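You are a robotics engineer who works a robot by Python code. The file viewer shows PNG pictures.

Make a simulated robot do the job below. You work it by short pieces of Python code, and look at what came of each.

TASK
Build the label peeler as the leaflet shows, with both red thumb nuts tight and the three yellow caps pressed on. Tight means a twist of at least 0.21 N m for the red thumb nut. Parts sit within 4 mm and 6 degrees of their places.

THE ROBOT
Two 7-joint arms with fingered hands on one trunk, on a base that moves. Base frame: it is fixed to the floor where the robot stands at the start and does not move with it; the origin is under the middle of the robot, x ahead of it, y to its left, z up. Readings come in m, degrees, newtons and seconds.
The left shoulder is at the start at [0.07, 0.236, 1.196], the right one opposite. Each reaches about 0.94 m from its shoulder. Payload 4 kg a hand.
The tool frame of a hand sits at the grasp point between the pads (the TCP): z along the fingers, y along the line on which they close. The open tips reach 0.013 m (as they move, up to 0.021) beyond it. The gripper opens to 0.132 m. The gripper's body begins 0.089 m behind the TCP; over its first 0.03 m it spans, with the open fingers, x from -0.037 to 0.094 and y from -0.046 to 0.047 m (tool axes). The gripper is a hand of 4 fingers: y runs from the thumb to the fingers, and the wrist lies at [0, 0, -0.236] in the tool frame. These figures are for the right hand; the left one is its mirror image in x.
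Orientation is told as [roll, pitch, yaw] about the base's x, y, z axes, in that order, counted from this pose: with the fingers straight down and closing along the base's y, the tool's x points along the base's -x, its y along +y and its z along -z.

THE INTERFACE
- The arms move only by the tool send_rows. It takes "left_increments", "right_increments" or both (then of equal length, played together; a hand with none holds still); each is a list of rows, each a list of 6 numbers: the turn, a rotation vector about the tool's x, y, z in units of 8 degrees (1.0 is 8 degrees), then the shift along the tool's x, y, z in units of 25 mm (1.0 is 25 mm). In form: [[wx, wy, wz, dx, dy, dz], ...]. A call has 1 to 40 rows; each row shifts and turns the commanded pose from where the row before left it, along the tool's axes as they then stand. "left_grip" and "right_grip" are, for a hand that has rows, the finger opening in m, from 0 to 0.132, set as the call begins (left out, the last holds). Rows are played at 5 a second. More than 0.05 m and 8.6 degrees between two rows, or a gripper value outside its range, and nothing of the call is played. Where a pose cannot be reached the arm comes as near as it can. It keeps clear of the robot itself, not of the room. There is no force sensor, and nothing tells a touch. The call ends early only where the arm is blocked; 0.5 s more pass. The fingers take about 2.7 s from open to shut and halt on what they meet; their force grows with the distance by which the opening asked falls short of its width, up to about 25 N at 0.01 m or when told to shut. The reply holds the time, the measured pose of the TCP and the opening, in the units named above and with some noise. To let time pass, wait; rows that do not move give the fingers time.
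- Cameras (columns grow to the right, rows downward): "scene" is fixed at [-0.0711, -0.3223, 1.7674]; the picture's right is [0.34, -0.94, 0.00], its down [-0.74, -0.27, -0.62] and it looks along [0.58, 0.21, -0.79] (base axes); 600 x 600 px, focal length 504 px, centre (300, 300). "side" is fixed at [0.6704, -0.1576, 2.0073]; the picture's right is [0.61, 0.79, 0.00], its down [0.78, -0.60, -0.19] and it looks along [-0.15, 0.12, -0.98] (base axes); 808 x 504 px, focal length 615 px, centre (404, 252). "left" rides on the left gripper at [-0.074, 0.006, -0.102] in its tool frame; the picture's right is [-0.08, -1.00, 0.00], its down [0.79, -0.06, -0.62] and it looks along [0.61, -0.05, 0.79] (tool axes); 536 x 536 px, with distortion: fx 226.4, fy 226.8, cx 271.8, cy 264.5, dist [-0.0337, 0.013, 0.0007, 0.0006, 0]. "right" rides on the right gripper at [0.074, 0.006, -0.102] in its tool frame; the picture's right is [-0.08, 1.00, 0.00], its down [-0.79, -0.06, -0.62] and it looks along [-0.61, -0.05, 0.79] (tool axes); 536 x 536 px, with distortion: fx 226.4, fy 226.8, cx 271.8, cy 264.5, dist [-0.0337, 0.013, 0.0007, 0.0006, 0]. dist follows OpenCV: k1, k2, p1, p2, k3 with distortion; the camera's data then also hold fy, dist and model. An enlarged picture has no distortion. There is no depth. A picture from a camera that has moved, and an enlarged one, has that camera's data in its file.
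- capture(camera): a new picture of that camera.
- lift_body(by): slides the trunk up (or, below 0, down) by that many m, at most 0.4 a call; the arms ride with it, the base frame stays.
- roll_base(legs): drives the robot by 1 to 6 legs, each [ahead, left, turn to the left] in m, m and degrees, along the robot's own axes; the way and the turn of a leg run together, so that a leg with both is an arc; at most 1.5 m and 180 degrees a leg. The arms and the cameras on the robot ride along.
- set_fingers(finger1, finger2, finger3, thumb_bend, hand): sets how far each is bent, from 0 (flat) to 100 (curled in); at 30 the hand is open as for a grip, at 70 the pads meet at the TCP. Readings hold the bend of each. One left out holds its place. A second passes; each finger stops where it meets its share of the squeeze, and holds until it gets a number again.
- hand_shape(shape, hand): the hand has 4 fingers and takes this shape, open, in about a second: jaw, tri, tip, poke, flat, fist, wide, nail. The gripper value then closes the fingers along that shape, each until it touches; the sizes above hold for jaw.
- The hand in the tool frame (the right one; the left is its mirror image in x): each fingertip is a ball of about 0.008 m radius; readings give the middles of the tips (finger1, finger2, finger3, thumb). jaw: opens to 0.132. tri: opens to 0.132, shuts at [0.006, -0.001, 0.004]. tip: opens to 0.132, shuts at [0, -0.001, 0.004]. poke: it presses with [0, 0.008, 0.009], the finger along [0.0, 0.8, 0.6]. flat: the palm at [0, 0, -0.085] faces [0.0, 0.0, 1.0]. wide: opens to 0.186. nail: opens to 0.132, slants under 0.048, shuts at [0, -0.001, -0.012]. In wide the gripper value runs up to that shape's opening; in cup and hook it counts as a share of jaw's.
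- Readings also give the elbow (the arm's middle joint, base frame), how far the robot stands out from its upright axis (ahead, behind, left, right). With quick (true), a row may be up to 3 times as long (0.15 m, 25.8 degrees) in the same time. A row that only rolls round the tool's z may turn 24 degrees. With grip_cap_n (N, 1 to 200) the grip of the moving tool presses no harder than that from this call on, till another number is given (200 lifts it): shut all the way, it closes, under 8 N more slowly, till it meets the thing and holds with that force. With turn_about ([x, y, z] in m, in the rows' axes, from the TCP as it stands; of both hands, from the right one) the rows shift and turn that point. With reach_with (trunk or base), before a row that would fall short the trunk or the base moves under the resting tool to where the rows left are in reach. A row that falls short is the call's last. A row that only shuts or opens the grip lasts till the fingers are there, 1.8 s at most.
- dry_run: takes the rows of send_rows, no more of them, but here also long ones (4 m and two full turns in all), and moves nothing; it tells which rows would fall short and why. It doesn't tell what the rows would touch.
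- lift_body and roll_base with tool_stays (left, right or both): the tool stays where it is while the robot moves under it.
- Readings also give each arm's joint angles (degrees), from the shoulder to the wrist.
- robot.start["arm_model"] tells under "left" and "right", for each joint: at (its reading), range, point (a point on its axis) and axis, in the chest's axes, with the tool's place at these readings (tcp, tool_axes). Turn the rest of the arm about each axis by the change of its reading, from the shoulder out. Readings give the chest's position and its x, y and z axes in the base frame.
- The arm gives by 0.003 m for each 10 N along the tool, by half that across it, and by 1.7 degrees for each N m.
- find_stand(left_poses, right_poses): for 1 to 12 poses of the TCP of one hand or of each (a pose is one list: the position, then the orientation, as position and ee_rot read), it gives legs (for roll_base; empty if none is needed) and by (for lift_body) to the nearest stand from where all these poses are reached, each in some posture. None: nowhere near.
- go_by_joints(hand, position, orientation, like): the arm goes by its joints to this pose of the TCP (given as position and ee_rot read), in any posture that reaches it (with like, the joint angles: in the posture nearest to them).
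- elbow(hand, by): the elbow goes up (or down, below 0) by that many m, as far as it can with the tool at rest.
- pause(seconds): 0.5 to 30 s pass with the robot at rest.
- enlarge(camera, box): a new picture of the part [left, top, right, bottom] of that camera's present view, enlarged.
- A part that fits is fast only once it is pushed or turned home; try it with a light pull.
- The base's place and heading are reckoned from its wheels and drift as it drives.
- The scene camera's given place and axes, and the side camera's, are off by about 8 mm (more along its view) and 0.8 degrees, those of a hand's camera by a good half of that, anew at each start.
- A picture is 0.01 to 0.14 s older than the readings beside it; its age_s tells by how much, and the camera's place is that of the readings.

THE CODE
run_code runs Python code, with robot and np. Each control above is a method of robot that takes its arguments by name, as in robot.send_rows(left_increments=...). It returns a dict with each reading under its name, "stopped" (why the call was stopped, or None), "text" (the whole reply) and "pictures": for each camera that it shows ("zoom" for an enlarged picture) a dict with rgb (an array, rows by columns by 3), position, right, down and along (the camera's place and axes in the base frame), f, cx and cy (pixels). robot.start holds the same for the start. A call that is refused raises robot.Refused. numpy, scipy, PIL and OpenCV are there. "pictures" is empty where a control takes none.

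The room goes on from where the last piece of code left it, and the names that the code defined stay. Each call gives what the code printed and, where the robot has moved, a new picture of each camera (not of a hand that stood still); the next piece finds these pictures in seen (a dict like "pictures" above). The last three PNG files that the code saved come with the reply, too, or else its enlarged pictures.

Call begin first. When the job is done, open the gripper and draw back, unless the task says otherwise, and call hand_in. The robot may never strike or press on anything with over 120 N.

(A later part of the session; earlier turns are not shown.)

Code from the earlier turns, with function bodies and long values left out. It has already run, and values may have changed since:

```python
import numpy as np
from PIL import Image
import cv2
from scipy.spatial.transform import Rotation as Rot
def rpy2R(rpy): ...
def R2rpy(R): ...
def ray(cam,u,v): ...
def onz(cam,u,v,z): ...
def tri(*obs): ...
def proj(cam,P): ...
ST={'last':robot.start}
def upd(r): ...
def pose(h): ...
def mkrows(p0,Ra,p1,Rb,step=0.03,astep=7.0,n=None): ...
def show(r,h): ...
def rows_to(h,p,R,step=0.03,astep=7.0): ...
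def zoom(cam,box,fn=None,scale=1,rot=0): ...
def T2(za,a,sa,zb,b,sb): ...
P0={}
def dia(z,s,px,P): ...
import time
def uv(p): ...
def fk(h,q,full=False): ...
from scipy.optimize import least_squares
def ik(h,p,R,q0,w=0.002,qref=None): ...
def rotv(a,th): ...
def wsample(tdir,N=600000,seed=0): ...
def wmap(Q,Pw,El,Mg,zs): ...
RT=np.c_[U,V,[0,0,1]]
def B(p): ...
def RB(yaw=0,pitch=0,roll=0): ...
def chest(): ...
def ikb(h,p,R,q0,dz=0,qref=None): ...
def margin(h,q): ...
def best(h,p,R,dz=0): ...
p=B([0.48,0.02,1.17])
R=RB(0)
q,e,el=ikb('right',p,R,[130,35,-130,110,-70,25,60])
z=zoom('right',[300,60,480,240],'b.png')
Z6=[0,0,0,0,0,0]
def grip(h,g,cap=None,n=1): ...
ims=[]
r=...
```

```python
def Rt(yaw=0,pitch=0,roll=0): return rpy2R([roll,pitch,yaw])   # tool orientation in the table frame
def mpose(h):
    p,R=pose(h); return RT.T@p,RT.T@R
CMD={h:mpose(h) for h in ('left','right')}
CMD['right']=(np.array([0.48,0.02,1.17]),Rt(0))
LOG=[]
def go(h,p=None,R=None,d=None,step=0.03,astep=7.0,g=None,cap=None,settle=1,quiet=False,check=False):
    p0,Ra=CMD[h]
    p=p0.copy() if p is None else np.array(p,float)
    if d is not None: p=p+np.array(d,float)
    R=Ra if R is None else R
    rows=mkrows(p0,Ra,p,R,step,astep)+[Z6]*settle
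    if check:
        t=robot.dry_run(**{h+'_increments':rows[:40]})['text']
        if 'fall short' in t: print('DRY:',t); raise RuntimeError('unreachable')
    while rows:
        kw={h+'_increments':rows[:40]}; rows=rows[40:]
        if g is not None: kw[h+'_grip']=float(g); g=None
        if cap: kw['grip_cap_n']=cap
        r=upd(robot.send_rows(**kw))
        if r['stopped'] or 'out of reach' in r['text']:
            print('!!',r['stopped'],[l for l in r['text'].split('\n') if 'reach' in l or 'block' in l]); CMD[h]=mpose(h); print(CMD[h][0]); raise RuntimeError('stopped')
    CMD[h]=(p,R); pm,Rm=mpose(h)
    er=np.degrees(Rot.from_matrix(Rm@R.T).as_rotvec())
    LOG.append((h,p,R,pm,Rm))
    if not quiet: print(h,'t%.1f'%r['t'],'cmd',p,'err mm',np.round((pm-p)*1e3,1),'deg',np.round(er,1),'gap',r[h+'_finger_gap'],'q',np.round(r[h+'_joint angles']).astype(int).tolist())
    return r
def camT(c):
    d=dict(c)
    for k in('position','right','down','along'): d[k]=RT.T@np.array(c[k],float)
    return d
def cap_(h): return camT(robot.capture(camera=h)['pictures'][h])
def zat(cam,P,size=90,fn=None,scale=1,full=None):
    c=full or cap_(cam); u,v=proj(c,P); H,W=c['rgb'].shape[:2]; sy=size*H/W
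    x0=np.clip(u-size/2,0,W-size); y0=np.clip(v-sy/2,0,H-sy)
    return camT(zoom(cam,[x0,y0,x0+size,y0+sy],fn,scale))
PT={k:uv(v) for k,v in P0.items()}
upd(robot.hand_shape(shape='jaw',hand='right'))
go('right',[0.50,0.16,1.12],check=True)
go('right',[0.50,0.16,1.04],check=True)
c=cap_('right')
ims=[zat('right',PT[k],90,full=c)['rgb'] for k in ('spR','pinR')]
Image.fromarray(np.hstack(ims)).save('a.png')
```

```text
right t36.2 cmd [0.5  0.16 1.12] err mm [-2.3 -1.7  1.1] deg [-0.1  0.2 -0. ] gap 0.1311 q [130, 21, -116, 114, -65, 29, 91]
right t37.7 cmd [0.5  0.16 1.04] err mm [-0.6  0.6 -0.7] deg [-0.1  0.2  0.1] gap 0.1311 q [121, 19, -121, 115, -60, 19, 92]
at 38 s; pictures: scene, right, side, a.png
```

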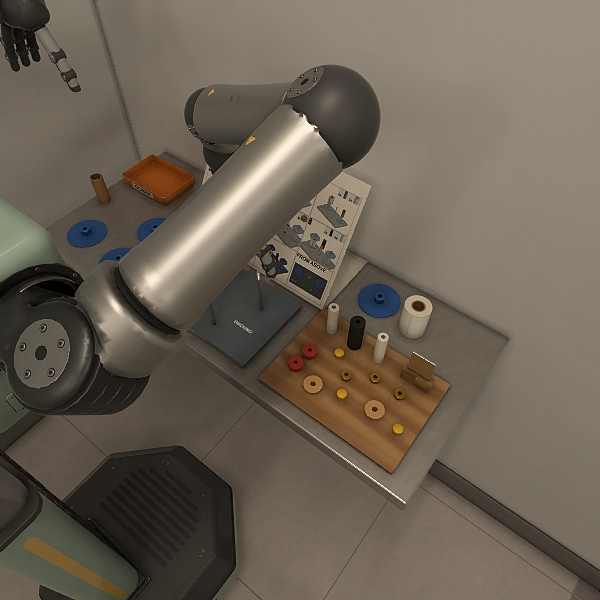

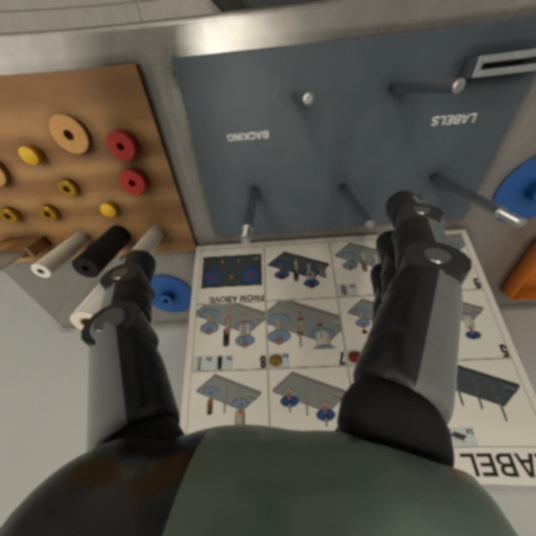

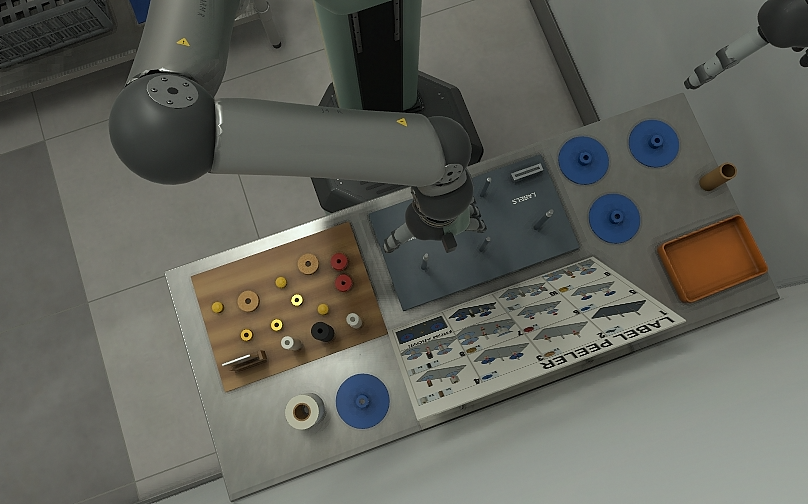

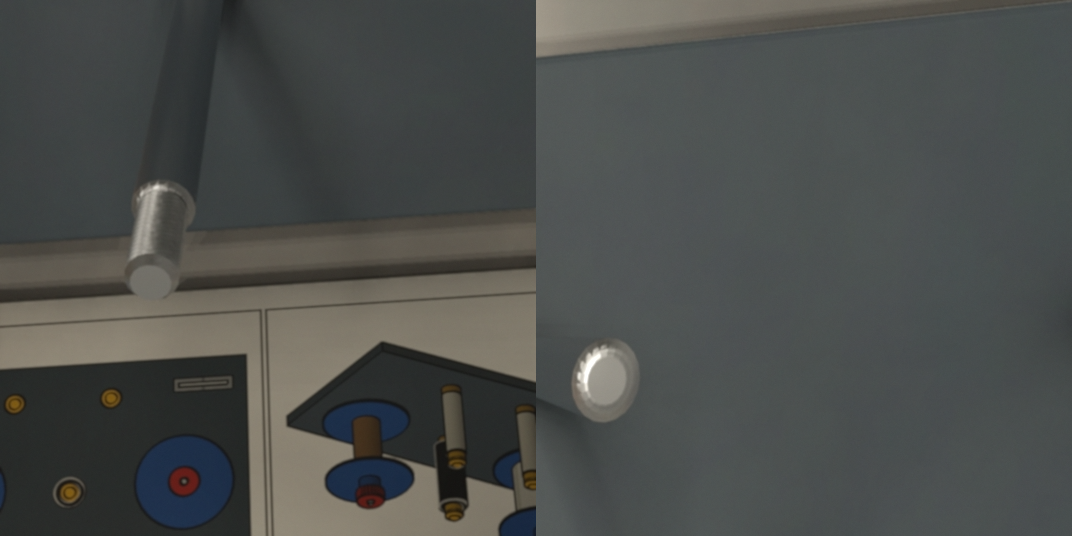

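```python
obs={'pinR':(307,98),'pinL':(458,86),'spR':(246,236),'spL':(521,222),'redA':(121.5,144),'redB':(132,180),'corkA':(68,133),'brA':(67,187),'brB':(49,212),'whB':(42,271),'blk':(86,268),'discD':(168,297),'pinB':(370,222),'spRb':(255,189),'pinLb':(394,89)}
def tf(x,P): 
    c0=np.array([0.5,0.15,0.87]); return Rot.from_rotvec([0,0,x[3]]).apply(np.array(P)-c0)+c0+x[:3]
f=lambda x: np.concatenate([proj(c,tf(x,PT[k]))-obs[k] for k in obs])
s=least_squares(f,np.zeros(4)); print(s.x,np.round(s.fun.reshape(-1,2),1).tolist())
PT={k:tf(s.x,v) for k,v in PT.items()}
from scipy.ndimage import map_coordinates, gaussian_filter
def basis(n):
    n=np.array(n,float);n=n/np.linalg.norm(n); a=np.array([1.,0,0]) if abs(n[0])<.9 else np.array([0,1.,0])
    a=a-n*(a@n);a/=np.linalg.norm(a);return a,np.cross(n,a)
def circ(C,r,n=(0,0,1),th=None,N=72):
    a,b=basis(n); th=np.linspace(0,2*np.pi,N,endpoint=False) if th is None else th
    return np.array(C)+r*(np.cos(th)[:,None]*a+np.sin(th)[:,None]*b)
def prep(cam):
    if '_f' not in cam: cam['_f']=gaussian_filter(cam['rgb'].astype(float),(0.8,0.8,0))
    return cam['_f']
def profiles(cam,pts,nrm,w,ds=0.5):
    im=prep(cam); t=np.arange(-w,w+1e-6,ds)
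    X=pts[:,0,None]+nrm[:,0,None]*t-0.5;Y=pts[:,1,None]+nrm[:,1,None]*t-0.5
    ok=(X.min(1)>0)&(Y.min(1)>0)&(X.max(1)<im.shape[1]-1)&(Y.max(1)<im.shape[0]-1)
    pr=np.stack([map_coordinates(im[...,k],[Y,X],order=1,mode='nearest') for k in range(3)],-1)
    return t,pr,ok
def edges(cam,pts,nrm,w,cw=None,thr=1.0):
    t,pr,ok=profiles(cam,pts,nrm,w); g=np.gradient(pr,0.5,axis=1)
    g=np.linalg.norm(g,axis=2) if cw is None else g@np.array(cw,float)
    i=np.argmax(g[:,1:-1],1)+1;k=np.arange(len(i)); a,b,c_=g[k,i-1],g[k,i],g[k,i+1]
    den=a-2*b+c_; off=np.where(den<-1e-9,0.5*(a-c_)/np.where(den<-1e-9,den,-1),0)
    ok&=(b>thr)&(b>=a)&(b>=c_)
    return pts+nrm*(t[i]+np.clip(off,-1,1)*0.5)[:,None],ok,b
def cnormals(cam,C,r,n,th):
    p=proj(cam,circ(C,r,n,th)); tn=proj(cam,circ(C,r,n,th+1e-3))-p; tn/=np.linalg.norm(tn,axis=1)[:,None]
    nr=np.c_[tn[:,1],-tn[:,0]]; sg=np.sign(((p-proj(cam,C))*nr).sum(1)); return p,nr*sg[:,None]
def rays(cam,px):
    d=np.array(cam['along'])+np.outer((px[:,0]-cam['cx'])/cam['f'],cam['right'])+np.outer((px[:,1]-cam['cy'])/cam.get('fy',cam['f']),cam['down'])
    return d/np.linalg.norm(d,axis=1)[:,None]
def cres(o,d,C,r,n=(0,0,1)):
    n=np.array(n,float); t=((C-o)@n)/(d@n); return np.linalg.norm(o+d*t[:,None]-C,axis=1)-r
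def fitc(cam,C,r,cw=None,w0=0.003,n=(0,0,1),th=None,freer=True,search=0.0,thr=1.0):
    """circle in the plane through C with normal n; returns centre, radius, edge pixels"""
    C=np.array(C,float);a,b=basis(n); th=np.linspace(0,2*np.pi,72,endpoint=False) if th is None else th
    sc_=cam['f']/((C-cam['position'])@cam['along'])
    if search:
        im=prep(cam); gy,gx=np.gradient(im,axis=(0,1)); best=(-1e9,C)
        p,nr=cnormals(cam,C,r,n,th); st=max(r/12,0.0002) if r<0.008 else 0.0004
        ds=np.arange(-search,search+1e-9,st); Cs=np.array([C+a*i+b*j for i in ds for j in ds]); sh=proj(cam,Cs)-proj(cam,C)
        X=np.clip(np.round(p[None,:,0]+sh[:,None,0]-.5).astype(int),0,im.shape[1]-1);Y=np.clip(np.round(p[None,:,1]+sh[:,None,1]-.5).astype(int),0,im.shape[0]-1)
        G=gaussian_filter(gx,(1,1,0))[Y,X]*nr[None,:,0,None]+gaussian_filter(gy,(1,1,0))[Y,X]*nr[None,:,1,None]
        G=np.linalg.norm(G,axis=2) if cw is None else G@np.array(cw,float)
        C=Cs[np.argmax((np.sign(G)*np.sqrt(np.abs(G))).mean(1))]; w0=min(w0,0.001)
    for w in (w0*sc_,max(3,w0*sc_/2),3,2.5):
        p,nr=cnormals(cam,C,r,n,th); e,ok,st=edges(cam,p,nr,max(w,2.5),cw,thr)
        if ok.sum()<10: return None
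        d=rays(cam,e[ok]); o=cam['position']
        s=least_squares(lambda x: cres(o,d,C+a*x[0]+b*x[1],r+(x[2] if freer else 0),n)*sc_+0*x[2],np.zeros(3),loss='cauchy',f_scale=0.6,x_scale=1e-3)
        C=C+a*s.x[0]+b*s.x[1]; r=r+(s.x[2] if freer else 0)
    inl=np.abs(s.fun)<1.0
    return dict(C=C,r=r,px=e[ok][inl],frac=inl.sum()/len(th),rms=np.sqrt(np.mean(s.fun[inl]**2)) if inl.any() else 9,cam=cam)
def draw(cam,curves=(),pts=(),scale=1):
    im=np.ascontiguousarray(cv2.resize(cam['rgb'],None,fx=scale,fy=scale,interpolation=cv2.INTER_CUBIC)) if scale!=1 else cam['rgb'].copy()
    cols=[(0,255,0),(255,0,255),(0,255,255),(255,255,0),(255,80,0)]
    for i,cu in enumerate(curves):
        for x,y in np.atleast_2d(proj(cam,cu))*scale:
            if 0<=x<im.shape[1] and 0<=y<im.shape[0]: im[int(y),int(x)]=cols[i%5]
    for pp in pts:
        for x,y in np.atleast_2d(pp)*scale:
            if 0<=x<im.shape[1] and 0<=y<im.shape[0]: im[int(y),int(x)]=(255,0,0)
    return im
def save(ims,fn='a.png',cols=3):
    h=max(i.shape[0] for i in ims);w=max(i.shape[1] for i in ims); ims=[np.pad(i,((0,h-i.shape[0]),(0,w-i.shape[1]),(0,0))) for i in ims]
    cols=min(cols,len(ims))
    while len(ims)%cols: ims.append(ims[0]*0)
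    Image.fromarray(np.vstack([np.hstack(ims[i:i+cols]) for i in range(0,len(ims),cols)])).save(fn)
LUM=[.33,.33,.33];NL=[-.33,-.33,-.33]
ims=[]
for k,r_,cw in [('redA',.0042,[1,0,0]),('corkA',.0055,LUM),('brA',.0045,LUM),('pinR',.004,NL),('spR',.003,NL),('pinL',.003,NL)]:
    z=zat('right',PT[k],90,full=c); F=fitc(z,PT[k],r_,cw,search=0.006)
    print(k,F['C'],F['C']-PT[k],F['r'],F['frac'],F['rms']); ims.append(draw(z,[circ(F['C'],F['r'])]))
save(ims)
```

```text
[ 0.0078 -0.0188 -0.0143 -0.0001] [[0.6, 0.0], [0.3, -1.1], [-1.3, 3.1], [-0.2, 1.4], [-0.2, 0.7], [0.4, 1.3], [1.8, -0.0], [0.5, -0.1], [0.2, -0.4], [0.6, -2.4], [0.4, -2.1], [-1.8, 2.1], [-0.6, 1.5], [-0.2, -1.4], [-1.0, -3.0]]
redA [ 0.4638 -0.0121  0.8533] [ 0.0019 -0.0022  0.    ] 0.004324080350113056 1.0 0.08313785275900011
corkA [ 0.4477 -0.0691  0.8485] [ 0.0019 -0.0026  0.    ] 0.005528829270165907 1.0 0.11980405605893366
brA [ 0.5066 -0.111   0.8494] [ 0.0025 -0.0034  0.    ] 0.004528270281507936 1.0 0.11122223154325828
pinR [0.433  0.1921 0.9516] [0.0005 0.0005 0.    ] 0.003973205565439943 0.9722222222222222 0.19454957154484614
spR [0.5292 0.1366 0.9746] [0.0024 0.0001 0.    ] 0.0029934089110919167 0.7777777777777778 0.2838210968913816
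pinL [0.4335 0.2915 0.9524] [0.001  0.0005 0.    ] 0.003613477460515402 0.5833333333333334 0.5159765772374845
at 38 s; pictures: a.png
```

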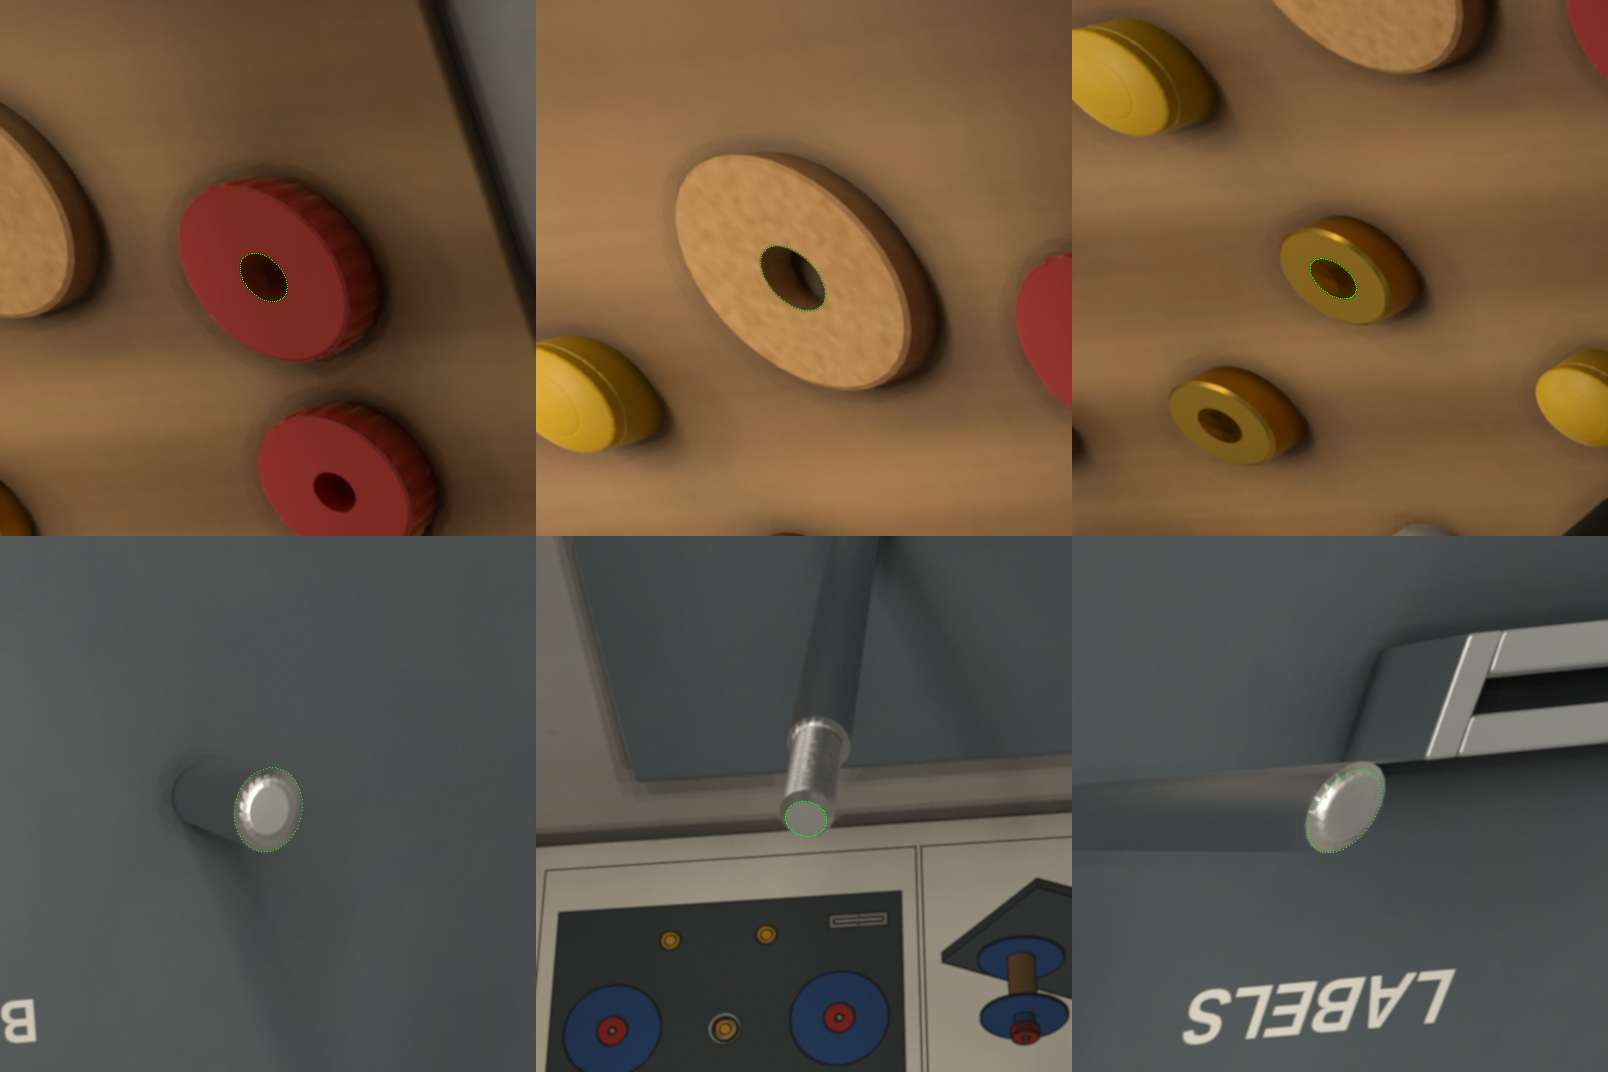

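```python
FEAT={'redA':(.0043,[1,0,0]),'redB':(.0043,[1,0,0]),'corkA':(.0055,LUM),'corkB':(.0055,LUM),'brA':(.0045,LUM),'brB':(.0045,LUM),'brC':(.0045,LUM),
 'whA':(.0045,LUM),'whB':(.0045,LUM),'blk':(.0045,LUM),'discD':(.0055,[0,0,1]),'discA':(.0055,[0,0,1]),'discB':(.0055,[0,0,1]),'discC':(.0055,[0,0,1]),
 'pinR':(.003,NL),'pinL':(.003,NL),'pinB':(.003,NL),'spR':(.003,NL),'spL':(.003,NL)}
VIEWS=[]
def visible(c,P,h):
    if (P-c['position'])@c['along']<0.05: return False
    u,v=proj(c,P); return 45<u<491 and 45<v<400 and np.linalg.norm(P-c['position'])<0.5
def collect(h,keys=None):
    c=cap_(h); vw=dict(h=h,cmd=CMD[h],m=mpose(h),c=c,z={},q=ST['last'][h+'_joint angles'])
    for k in (keys or FEAT):
        if visible(c,PT[k],h): vw['z'][k]=zat(h,PT[k],90,full=c)
    VIEWS.append(vw); return vw
t0=time.time()
collect('right')
for p,o in [([.52,.05,1.05],(0,0,0)),([.52,.05,1.06],(50,0,0)),([.50,-.05,1.05],(90,0,0)),([.50,-.05,1.06],(20,-20,0)),([.50,-.10,1.02],(0,0,0)),([.52,-.1,1.05],(-45,0,0))]:
    try:
        go('right',p,Rt(*o),check=True,settle=3); vw=collect('right'); print(len(vw['z']),time.time()-t0)
    except RuntimeError as e: print(e)
```

```text
right t39.3 cmd [0.52 0.05 1.05] err mm [-1.3 -1.8  1.1] deg [-0.1  0.2  0.1] gap 0.1311 q [124, 35, -126, 116, -65, 18, 76]
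12 29.9306800365448
right t41.8 cmd [0.52 0.05 1.06] err mm [ 0.4 -0.1  0.7] deg [ 0.1  0.3 -0.3] gap 0.1311 q [125, 35, -126, 116, -65, 20, 26]
11 46.06440091133118
right t44.0 cmd [ 0.5  -0.05  1.05] err mm [ 0.8 -2.3 -0.8] deg [0.2 0.2 0.1] gap 0.1311 q [130, 50, -133, 120, -69, 16, -27]
13 65.11366295814514
right t46.9 cmd [ 0.5  -0.05  1.06] err mm [0.7 1.  0.3] deg [ 0.2 -0.1 -0.2] gap 0.1311 q [128, 70, -125, 134, -68, -3, 42]
11 81.77220559120178
right t48.9 cmd [ 0.5  -0.1   1.02] err mm [ 0.6 -0.4  0.3] deg [ 0.2  0.1 -0.1] gap 0.1311 q [122, 59, -128, 116, -74, 10, 53]
11 94.59779119491577
right t51.0 cmd [ 0.52 -0.1   1.05] err mm [ 0.  -1.4  0.6] deg [0.1 0.1 0.1] gap 0.1311 q [122, 57, -123, 112, -79, 14, 96]
11 104.17387175559998
at 51 s; pictures: scene, right, side, 163_zoom.png, 164_zoom.png, 165_zoom.png
```

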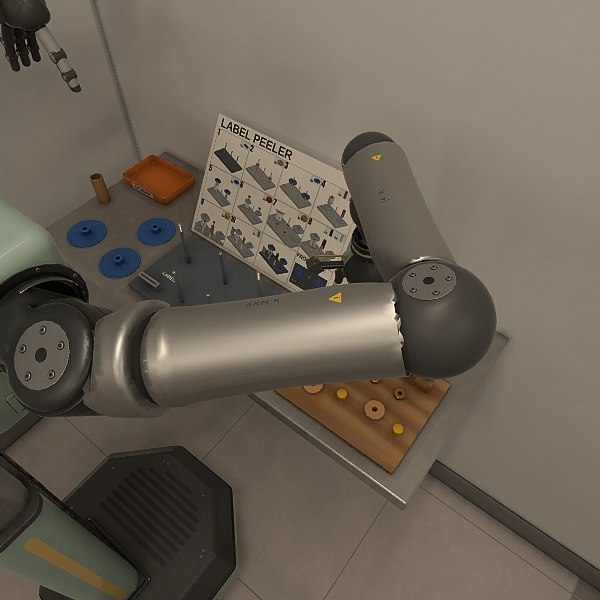

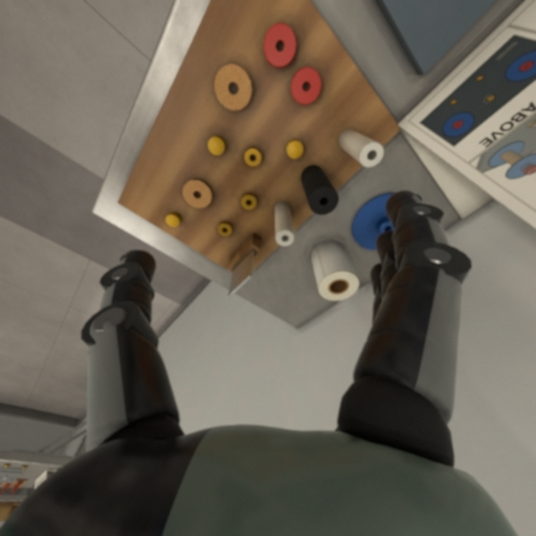

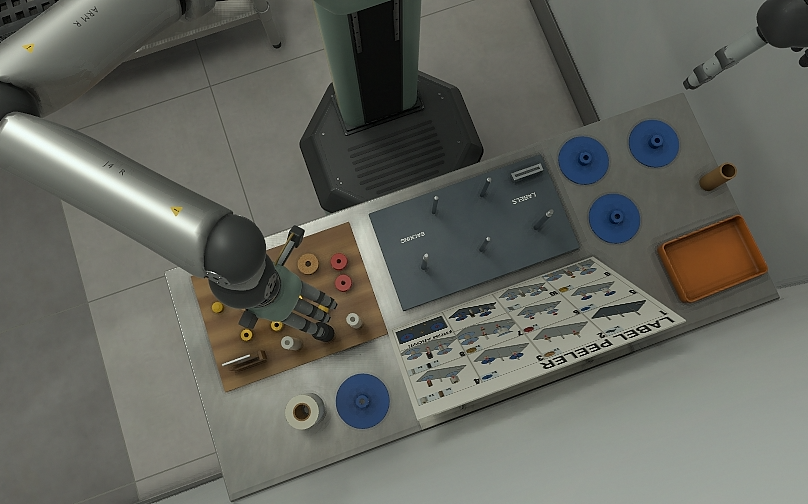

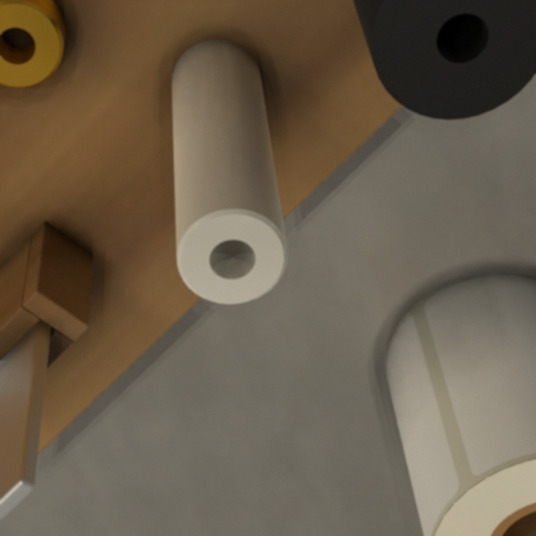

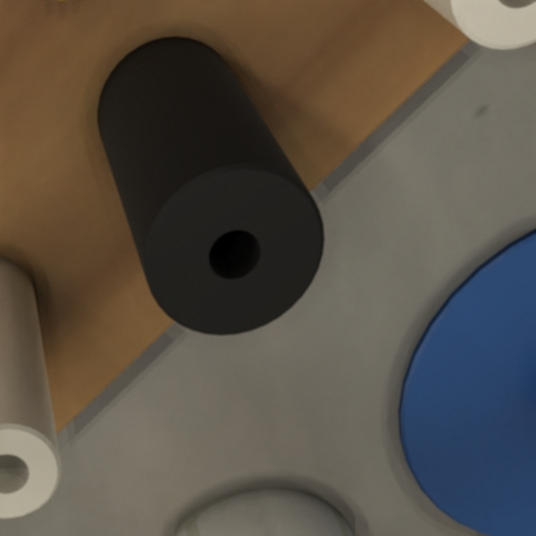

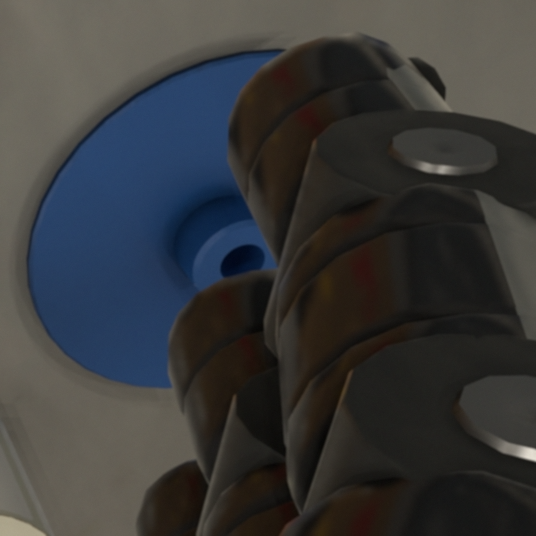

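```python
t0=time.time()
for p,o in [([.56,-.03,1.06],(0,-25,0)),([.52,0.0,1.07],(0,0,20)),([.50,0.06,1.08],(0,15,0)),([.50,0.12,1.07],(-60,0,0)),([.52,.22,1.04],(0,0,0)),([.54,.30,1.05],(0,-15,0)),([.50,.35,1.04],(0,0,15)),([.48,.33,1.04],(60,0,0)),([.48,.25,1.04],(100,0,0)),([.50,.25,1.05],(-45,0,0))]:
    try:
        go('right',p,Rt(*o),check=True,settle=3); vw=collect('right'); print(len(vw['z']),time.time()-t0)
    except RuntimeError as e: print(e)
Image.fromarray(VIEWS[-1]['c']['rgb']).save('a.png')
```

```text
right t53.3 cmd [ 0.56 -0.03  1.06] err mm [-0.9 -0.7  1.2] deg [-0.1  0.2 -0.1] gap 0.1311 q [123, 56, -123, 128, -66, -12, 68]
6 5.360875368118286
right t55.0 cmd [0.52 0.   1.07] err mm [ 0.6 -0.9  1.8] deg [ 0.2 -0.  -0.1] gap 0.1311 q [122, 59, -121, 115, -63, 24, 57]
12 14.666463613510132
right t56.5 cmd [0.5  0.06 1.08] err mm [ 0.6 -0.8  0.4] deg [ 0.2 -0.1 -0.3] gap 0.1311 q [123, 30, -123, 105, -73, 37, 69]
14 24.00710415840149
right t59.0 cmd [0.5  0.12 1.07] err mm [0.4 0.1 2.5] deg [ 0.  -0.1 -0.1] gap 0.1311 q [118, 29, -112, 117, -72, 18, 146]
11 33.34156107902527
right t61.5 cmd [0.52 0.22 1.04] err mm [-0.7  0.6  1.6] deg [ 0.3 -0.1  0.1] gap 0.1311 q [117, 11, -116, 105, -64, 20, 92]
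9 41.08245611190796
right t62.8 cmd [0.54 0.3  1.05] err mm [-0.3 -1.7 -0.3] deg [-0.1  0.3  0.1] gap 0.1311 q [118, -1, -113, 102, -64, 8, 102]
4 45.77188992500305
right t65.0 cmd [0.5  0.35 1.04] err mm [-2.5 -0.4  0.6] deg [ 0.3 -0.2 -0. ] gap 0.1311 q [110, 6, -109, 101, -54, 15, 99]
6 51.453611850738525
right t67.6 cmd [0.48 0.33 1.04] err mm [-1.6 -0.5  2.1] deg [ 0.1  0.1 -0.1] gap 0.1311 q [122, -7, -118, 99, -53, 27, 47]
6 60.024627923965454
right t69.5 cmd [0.48 0.25 1.04] err mm [-0.3  0.1  1. ] deg [0.  0.  0.1] gap 0.1311 q [129, 2, -126, 111, -44, 25, 6]
6 67.24464797973633
right t74.4 cmd [0.5  0.25 1.05] err mm [0.6 1.1 0.8] deg [-0.1  0.1  0. ] gap 0.1311 q [115, 8, -111, 104, -68, 20, 140]
10 85.67669320106506
at 74 s; pictures: scene, right, side, a.png
```

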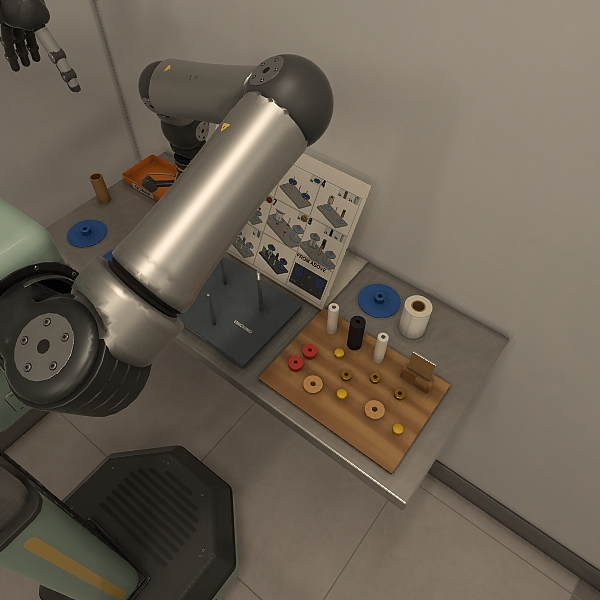

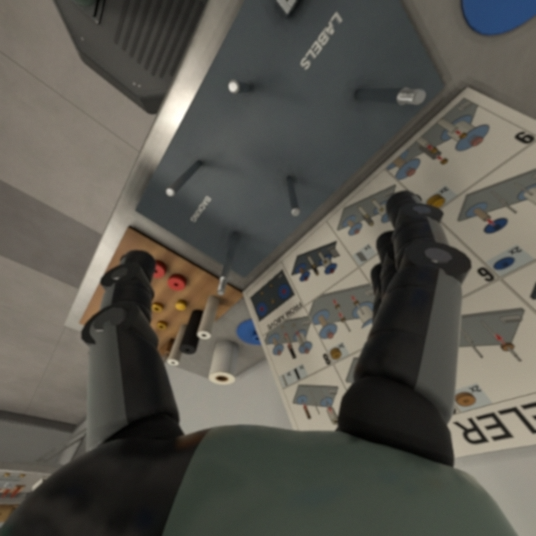

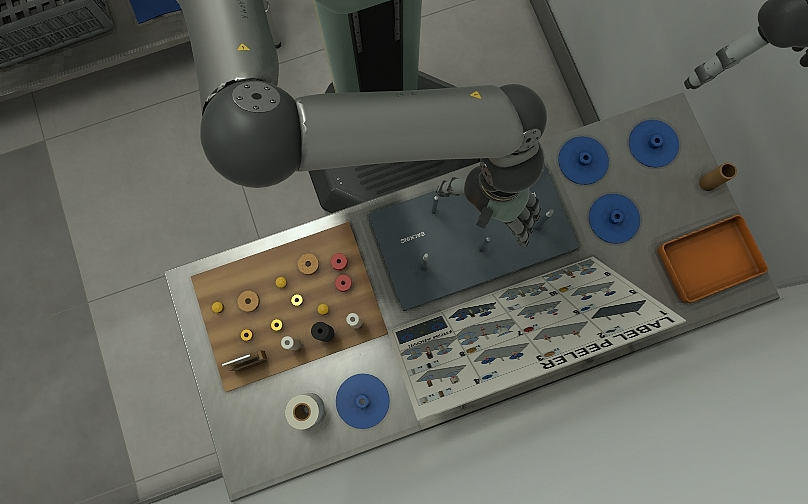

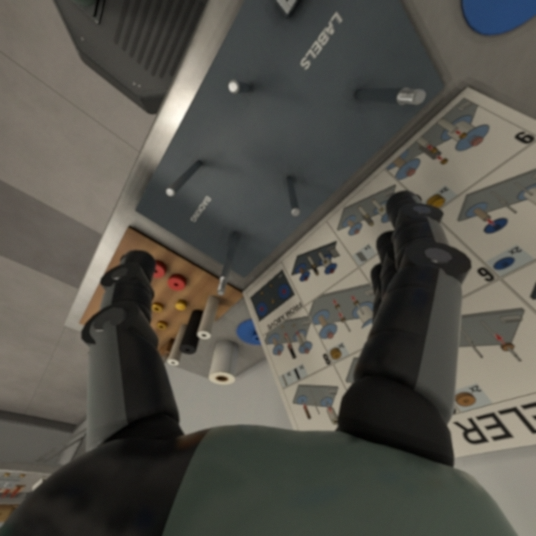

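```python
PINS=['pinR','pinL','pinB','spR','spL']
def detect(vw,keys,search=0.011):
    vw.setdefault('obs',{})
    for k in keys:
        if k not in vw['z']: continue
        z=vw['z'][k]; r_,cw=FEAT[k]
        F=fitc(z,PT[k],r_,cw,search=search)
        if F and F['frac']>0.85 and F['rms']<0.3 and abs(F['r']/r_-1)<0.1: vw['obs'][k]=(proj(z,F['C']),F)
HOLES=[k for k in FEAT if k not in PINS]
for i,vw in enumerate(VIEWS):
    detect(vw,HOLES); print(i,list(vw['obs']))
ims=[]
for i,vw in enumerate(VIEWS):
    for k in PINS:
        if k in vw['z']:
            z=vw['z'][k];u,v=proj(z,PT[k]).astype(int); im=np.pad(z['rgb'],((200,200),(200,200),(0,0)))[v+100:v+300,u+100:u+300].copy()
            cv2.putText(im,f'{i}{k}',(2,14),0,0.5,(0,255,0)); ims.append(im)
save(ims,cols=8)
```

```text
0 ['redA', 'redB', 'corkA', 'brA', 'brB', 'blk', 'discD']
1 ['redA', 'redB', 'corkA', 'corkB', 'brA', 'brB', 'brC', 'whA', 'whB', 'blk', 'discD']
2 ['redA', 'redB', 'whA', 'whB', 'blk', 'discD']
3 ['redA', 'redB', 'corkA', 'brA', 'brB', 'whA', 'whB', 'blk', 'discD']
4 ['redA', 'redB', 'brA', 'brB', 'brC', 'whA', 'whB', 'blk', 'discD']
5 ['redA', 'redB', 'corkA', 'corkB', 'brA', 'brB', 'brC', 'whA', 'whB', 'blk', 'discD']
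6 ['redA', 'redB', 'corkA', 'corkB', 'brA', 'brB', 'brC', 'whA', 'whB', 'blk']
7 ['brB', 'brC', 'whA', 'whB', 'blk', 'discD']
8 ['redA', 'redB', 'corkA', 'brA', 'brB', 'whA', 'whB', 'blk', 'discD']
9 ['redA', 'redB', 'corkA', 'corkB', 'brA', 'brB', 'brC', 'whA', 'blk', 'discD']
10 ['redA', 'redB', 'corkA', 'brA', 'brB', 'whA', 'whB', 'blk', 'discD']
11 ['redA', 'redB', 'whA']
12 ['discB']
13 ['discA', 'discB', 'discC']
14 ['discA', 'discB']
15 ['discA']
16 ['redB', 'whA', 'blk']
at 74 s; pictures: a.png
```

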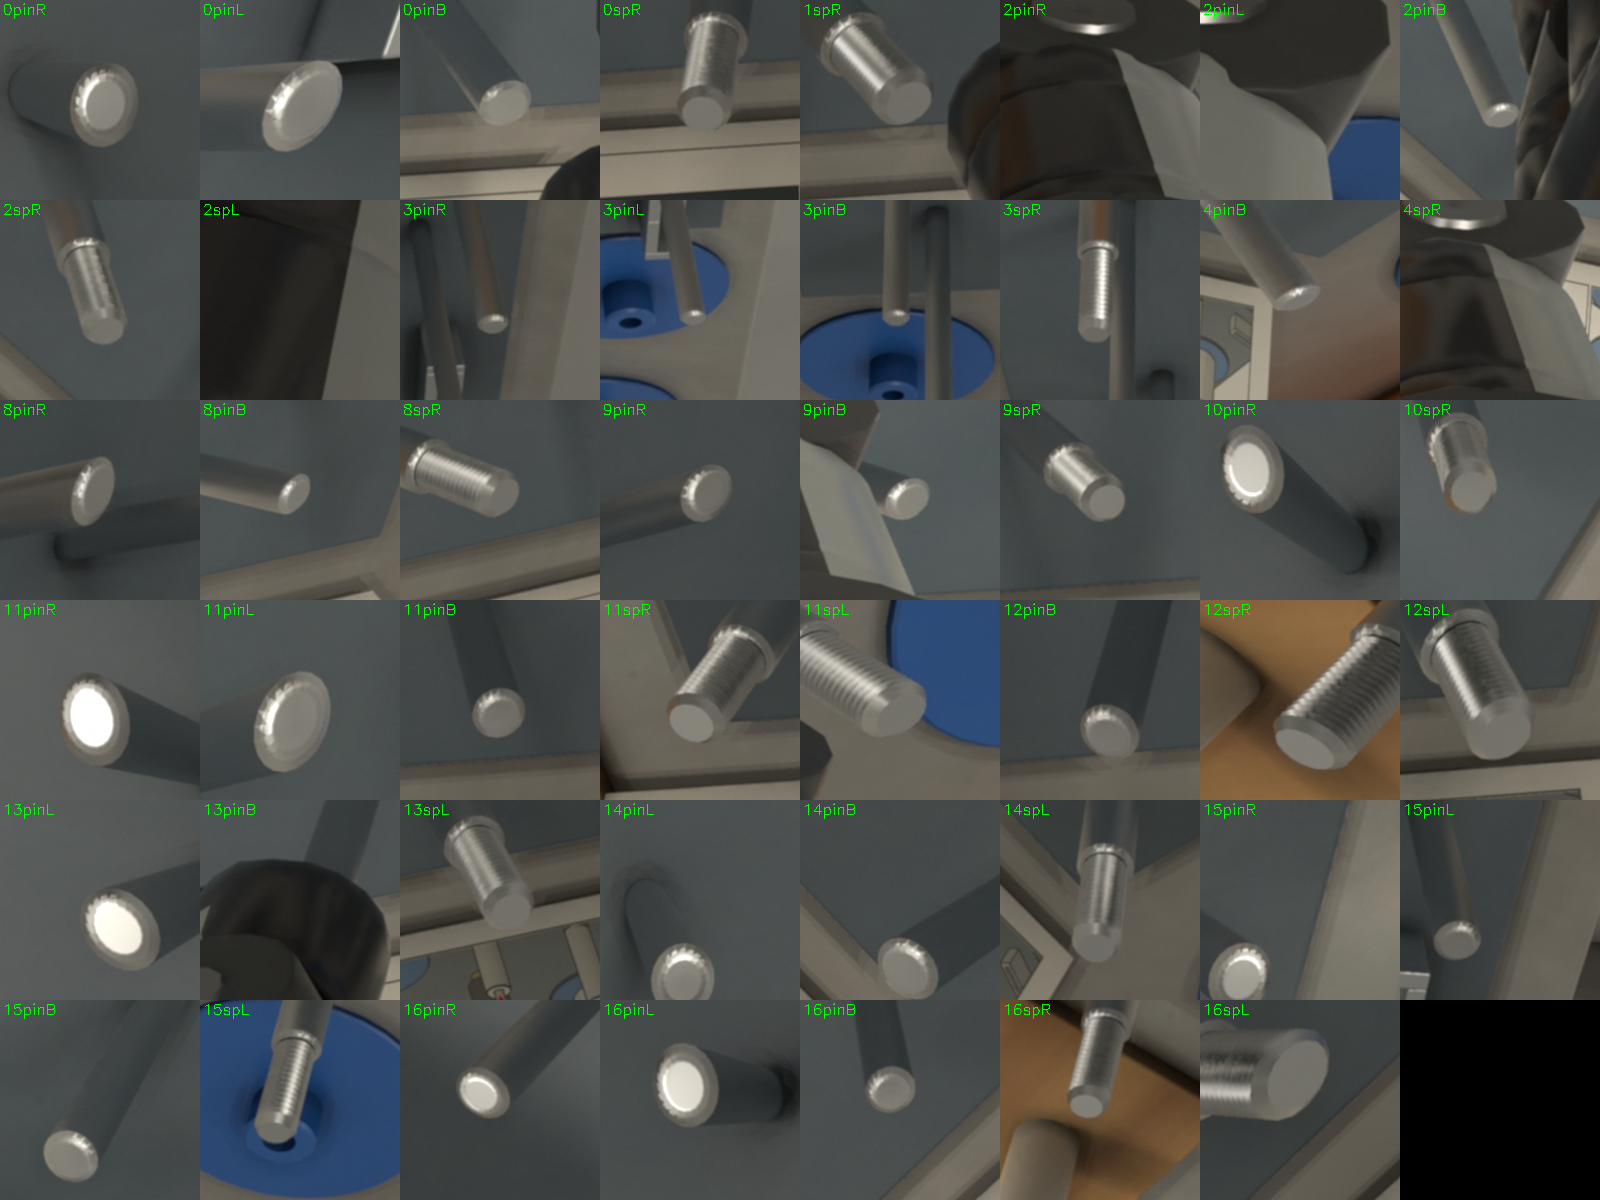

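```python
def cmat(c): 
    M=np.c_[c['right'],c['down'],c['along']]; u_,_,vt=np.linalg.svd(M); return np.array(c['position']),u_@vt
# nominal camera in tool frame
NOM={}
def nominal(h):
    vs=[v for v in VIEWS if v['h']==h]
    ts=[v['m'][1].T@(v['c']['position']-v['m'][0]) for v in vs]; Rs=[v['m'][1].T@cmat(v['c'])[1] for v in vs]
    NOM[h]=(np.mean(ts,0),Rot.from_matrix(Rs).mean().as_matrix()); print(NOM[h],np.std(ts,0))
nominal('right')
def toolof(c,h):
    o,Rc=cmat(c); R=Rc@NOM[h][1].T; return o-R@NOM[h][0],R
HE={'right':np.zeros(6),'left':np.zeros(6)}
def camin(h,x=None):
    x=HE[h] if x is None else x
    return NOM[h][0]+x[:3],Rot.from_rotvec(x[3:]).as_matrix()@NOM[h][1]
def setpose(c,o,Rc):
    d={k:v for k,v in c.items()}; d['position']=o; d['right'],d['down'],d['along']=Rc.T; return d
def camat(c,h,p,R,x=None):
    t,Rc=camin(h,x); return setpose(c,p+R@t,R@Rc)
def BA(views,fixed=(),sp=0.0008,sr=0.0025,base='m',hefix=()):
    keys=sorted({k for v in views for k in v['obs']}-set(fixed)); nv=len(views); hs=['right','left']
    bp=[toolof(v['c'],v['h']) if base=='m' else v['cmd'] for v in views]
    def unpack(x): return {h:x[6*i:6*i+6] for i,h in enumerate(hs)},x[12:12+6*nv].reshape(nv,6),{**PT,**dict(zip(keys,x[12+6*nv:].reshape(-1,3)))}
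    def res(x,det=False):
        X,D,Pn=unpack(x); out=[];dd=[]
        for i,v in enumerate(views):
            p=bp[i][0]+D[i,:3];R=Rot.from_rotvec(D[i,3:]).as_matrix()@bp[i][1]
            t,Rc=camin(v['h'],X[v['h']]);o=p+R@t;Rc=R@Rc
            for k,(px,F) in v['obs'].items():
                z=v['z'][k]; y=Rc.T@(Pn[k]-o); e=np.array([y[0]/y[2]*z['f']+z['cx'],y[1]/y[2]*z['f']+z['cy']])-px
                out.append(e/(1.0 if k in PINS else 0.4)); dd.append((i,k,e))
            if det: v['true']=(p,R)
        if det: return dd
        return np.concatenate(out+[(D[:,:3]/sp).ravel()*0.5,(D[:,3:]/sr).ravel()*0.5]+[(X[h]-(HE[h] if h in hefix else 0))/(1e-6 if h in hefix else 0.02) for h in hs])
    x0=np.concatenate([HE['right'],HE['left'],np.zeros(6*nv)]+[PT[k] for k in keys])
    s=least_squares(res,x0,x_scale=1e-3,loss='soft_l1',f_scale=1.5,max_nfev=40)
    X,D,Pn=unpack(s.x); dd=res(s.x,True)
    sd_=np.sqrt(np.diag(np.linalg.inv(s.jac.T@s.jac)))*0.5
    return X,D,Pn,dd,sd_
X,D,Pn,dd,sd_=BA(VIEWS[:12])
print(X,sd_[:6]); print('rms',np.sqrt(np.mean([e@e for _,_,e in dd])),[(i,k,e) for i,k,e in dd if np.linalg.norm(e)>1.5])
for i,v in enumerate(VIEWS[:12]):
    p,R=v['true']; print(i,'true-read',np.round(D[i,:3]*1e3,1),np.round(np.degrees(D[i,3:]),2),' true-cmd',np.round((p-v['cmd'][0])*1e3,1),np.round(np.degrees(Rot.from_matrix(R@v['cmd'][1].T).as_rotvec()),2))
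for k in HOLES: print(k,Pn[k],Pn[k]-PT[k])
```

```text
(array([ 0.0738,  0.006 , -0.1014]), array([[-0.0777, -0.7847, -0.615 ],
       [ 0.997 , -0.061 , -0.048 ],
       [ 0.0002, -0.6168,  0.7871]])) [0.001  0.0005 0.0006]
{'right': array([ 0.0019,  0.0067, -0.0003, -0.0018,  0.0027,  0.0141]), 'left': array([ 0.,  0., -0.,  0., -0., -0.])} [0.0005 0.0005 0.0013 0.0011 0.0013 0.0022]
rms 0.11754141257416655 []
0 true-read [ 0.  -0.7  0.3] [ 0.02  0.03 -0.01]  true-cmd [0. 1. 0.] [0.04 0.09 0.03]
1 true-read [ 0.3 -0.4 -0.3] [ 0.01 -0.06  0.11]  true-cmd [-0.3 -1.2  0.2] [0.04 0.06 0.03]
2 true-read [ 0.5 -0.3  0. ] [-0.04 -0.    0.  ]  true-cmd [1.  0.1 0.6] [-0.07  0.31 -0.26]
3 true-read [-0.6 -0.1  0.2] [ 0.03 -0.06  0.07]  true-cmd [ 0.5  0.  -1.1] [ 0.23  0.04 -0.08]
4 true-read [-0.8 -0.3  1. ] [-0.03 -0.   -0.05]  true-cmd [-0.9  0.8  0.5] [ 0.22 -0.1  -0.05]
5 true-read [-0.1 -0.1  0.3] [ 0.08 -0.04 -0.12]  true-cmd [-0.1 -0.4  0.9] [ 0.14  0.05 -0.03]
6 true-read [ 0.4  0.4 -0. ] [-0.02 -0.07 -0.06]  true-cmd [-0.9  0.5  1.5] [0.08 0.08 0.03]
7 true-read [0.6 0.4 0.4] [-0.01  0.01  0.04]  true-cmd [-0.9  0.3  0.9] [-0.09  0.15 -0.09]
8 true-read [ 0.3  0.1 -0.7] [ 0.05  0.06 -0.04]  true-cmd [-0.3 -1.1  1.3] [ 0.2   0.06 -0.16]
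9 true-read [ 0.1  0.1 -0.6] [-0.01  0.03  0.05]  true-cmd [ 0.5 -0.4  1. ] [ 0.2  -0.07 -0.28]
10 true-read [-0.4  0.5 -0.7] [-0.01  0.07 -0.04]  true-cmd [-0.8  1.   2.2] [ 0.09 -0.04 -0.12]
11 true-read [-0.3  0.4  0. ] [ 0.03  0.03 -0.  ]  true-cmd [-0.9  0.4  2.1] [ 0.26 -0.05  0.14]
redA [ 0.4582 -0.0047  0.8556] [-0.0037  0.0052  0.0023]
redB [ 0.4998 -0.0107  0.8556] [-0.0037  0.0048  0.0016]
corkA [ 0.4414 -0.0612  0.8506] [-0.0044  0.0053  0.0021]
corkB [ 0.4689 -0.19    0.8504] [-0.0062  0.0046  0.0041]
brA [ 0.4993 -0.1033  0.8516] [-0.0048  0.0043  0.0022]
brB [ 0.5301 -0.1536  0.8515] [-0.0055  0.0037  0.0035]
brC [ 0.528  -0.2122  0.8515] [-0.0063  0.0037  0.0034]
whA [ 0.5773 -0.0137  0.9255] [-0.0039  0.0039  0.0023]
whB [ 0.5754 -0.1335  0.9255] [-0.0055  0.0037  0.0033]
blk [ 0.5764 -0.0736  0.9255] [-0.0043  0.0037  0.0026]
discD [ 0.7167 -0.0518  0.8516] [-0.0032  0.0014  0.0016]
discA [0.4294 0.5086 0.8548] [0. 0. 0.]
discB [0.5584 0.5185 0.8557] [0. 0. 0.]
discC [0.4441 0.653  0.8562] [0. 0. 0.]
at 74 s; pictures: none, as the robot has not moved
```

```python
HE['right']=X['right'].copy()
for k in PT:
    if k in HOLES and k not in('discA','discB','discC'): PT[k]=Pn[k]
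    else: PT[k]=PT[k]+[-0.002+0.008*(PT[k][1]-0.15),0.005,0.002]
def vcam(v,k):
    p,R=v.get('true') or toolof(v['c'],v['h']); return camat(v['z'][k],v['h'],p,R)
for k in('pinR','pinL','pinB'): FEAT[k]=(.00395,NL)
for k in('spR','spL'): FEAT[k]=(.003,None)
def detect2(views,keys,search,show=True):
    ims=[]
    for i,v in enumerate(views):
        v.setdefault('obs',{})
        for k in keys:
            if k not in v['z']: continue
            z=vcam(v,k); r_,cw=FEAT[k]; v['obs'].pop(k,None)
            F=fitc(z,PT[k],r_,cw,search=search,w0=0.0005,freer=k not in PINS,thr=0.5)
            if not F: continue
            good=F['frac']>(0.55 if k in PINS else 0.85) and F['rms']<(0.55 if k in PINS else .3) and abs(F['r']/r_-1)<0.1
            if good: v['obs'][k]=(proj(z,F['C']),F)
            u,w=proj(z,F['C']).astype(int); u=np.clip(u,0,535);w=np.clip(w,0,535)
            im=np.pad(draw(z,[circ(F['C'],F['r'],N=40)]),((200,200),(200,200),(0,0)))[w+120:w+280,u+120:u+280].copy()
            cv2.putText(im,f'{i}{k} {F["frac"]:.2f}',(2,14),0,0.5,(0,255,0) if good else (255,0,0)); ims.append(im)
    if show: save(ims,cols=8)
detect2(VIEWS,PINS,0.004)
for k in PINS:
    ob=[(vcam(v,k),*v['obs'][k][0]) for v in VIEWS if k in v['obs']]; p,e=tri(*ob); print(k,p,e)
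```

```text
pinR [0.4311 0.1983 0.9526] [0.0002, 0.0003, 0.0003, 0.0003, 0.0003, 0.0008, 0.0006]
pinL [0.4325 0.2981 0.9521] [0.0003, 0.0005, 0.0003, 0.0005, 0.0008, 0.0012, 0.0008]
pinB [0.5318 0.2567 0.9525] [0.0002, 0.0002, 0.0001, 0.0001, 0.0002, 0.0002, 0.0001, 0.0014, 0.0008, 0.0011, 0.0003]
spR [0.5251 0.1421 0.9774] [0.0003, 0.0002, 0.0002, 0.0002, 0.0002, 0.0001, 0.0003, 0.0004, 0.0015, 0.0002]
spL [0.5293 0.3721 0.9761] [0.0008, 0.0014, 0.0005, 0.0007, 0.001, 0.0008]
at 74 s; pictures: a.png
```

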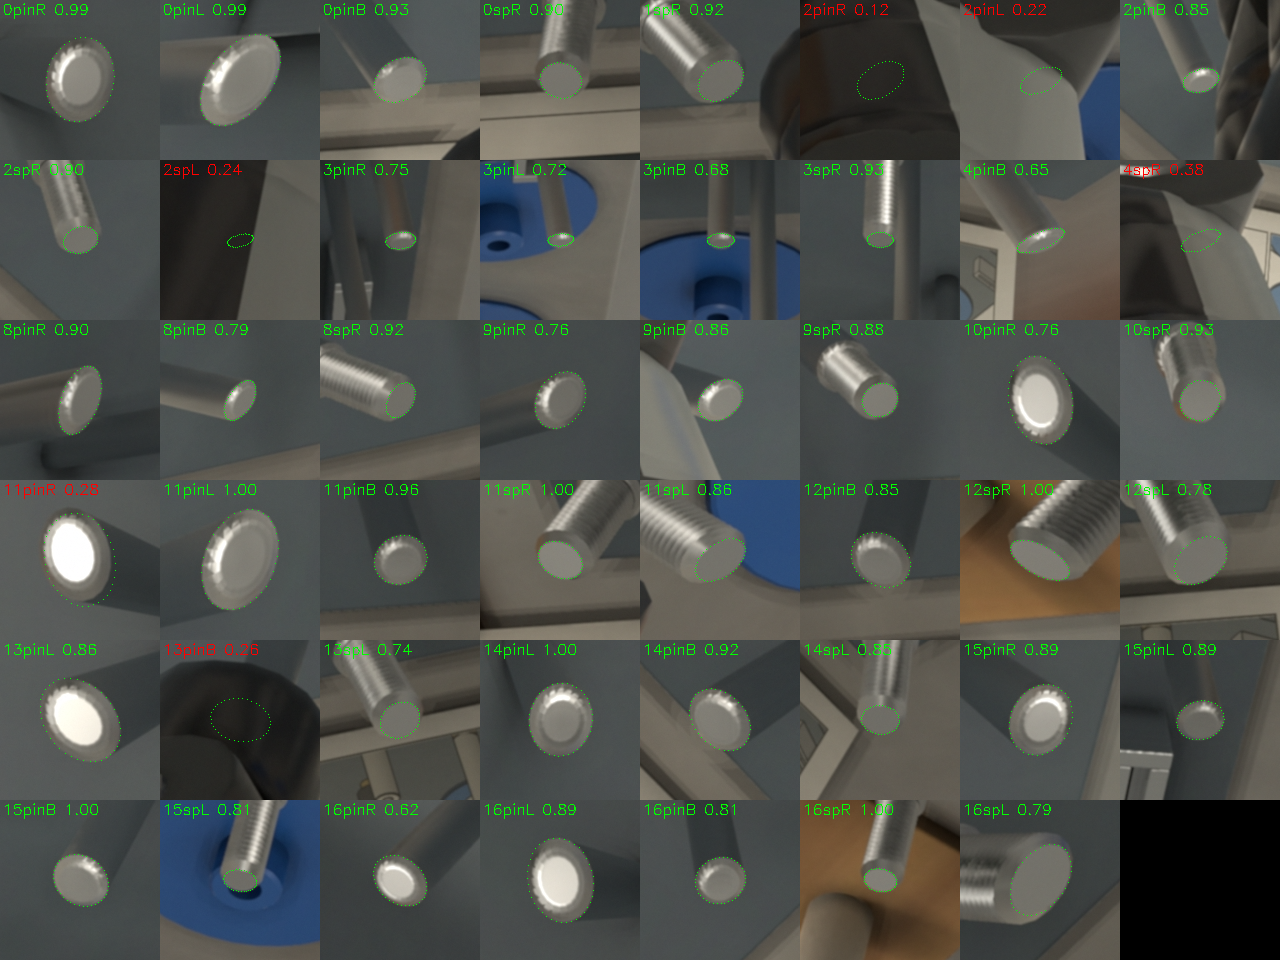

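```python
for k in PINS:
    ob=[(vcam(v,k),*v['obs'][k][0]) for v in VIEWS if k in v['obs']]; PT[k]=tri(*ob)[0]
go('right',[.48,.10,1.08],Rt(0),check=True)
go('right',[.46,-.06,1.05],Rt(0),check=True)
CMD['left']=mpose('left'); print(CMD['left'][0])
go('left',[.50,.52,1.16],Rt(60),check=True)
go('left',[.50,.52,1.08],Rt(180),check=True,settle=3)
print(uv(np.array(ST['last']['left_elbow'])))
vw=collect('left'); print(list(vw['z']))
Image.fromarray(vw['z']['discB']['rgb']).save('a.png')
```

```text
right t76.4 cmd [0.48 0.1  1.08] err mm [1.7 0.6 2.8] deg [0.4 0.  0. ] gap 0.1311 q [127, 31, -119, 123, -66, 21, 88]
right t78.7 cmd [ 0.46 -0.06  1.05] err mm [ 1.2  1.2 -1.6] deg [ 0.3 -0.  -0. ] gap 0.1311 q [132, 56, -133, 127, -71, 14, 65]
[0.48   0.5895 1.2752]
left t81.7 cmd [0.5  0.52 1.16] err mm [ 0.7 -0.2  1.5] deg [-0.1 -0.   0.1] gap 0.1318 q [147, 46, -135, 118, -73, 32, -57]
left t86.0 cmd [0.5  0.52 1.08] err mm [ 3.  -0.8  1.4] deg [-0.   0.1  0.2] gap 0.1318 q [133, 50, -130, 120, -72, 20, 65]
[0.308  0.7236 1.4616]
['discA', 'discB', 'discC', 'spL']
at 86 s; pictures: scene, right, left, side, a.png
```

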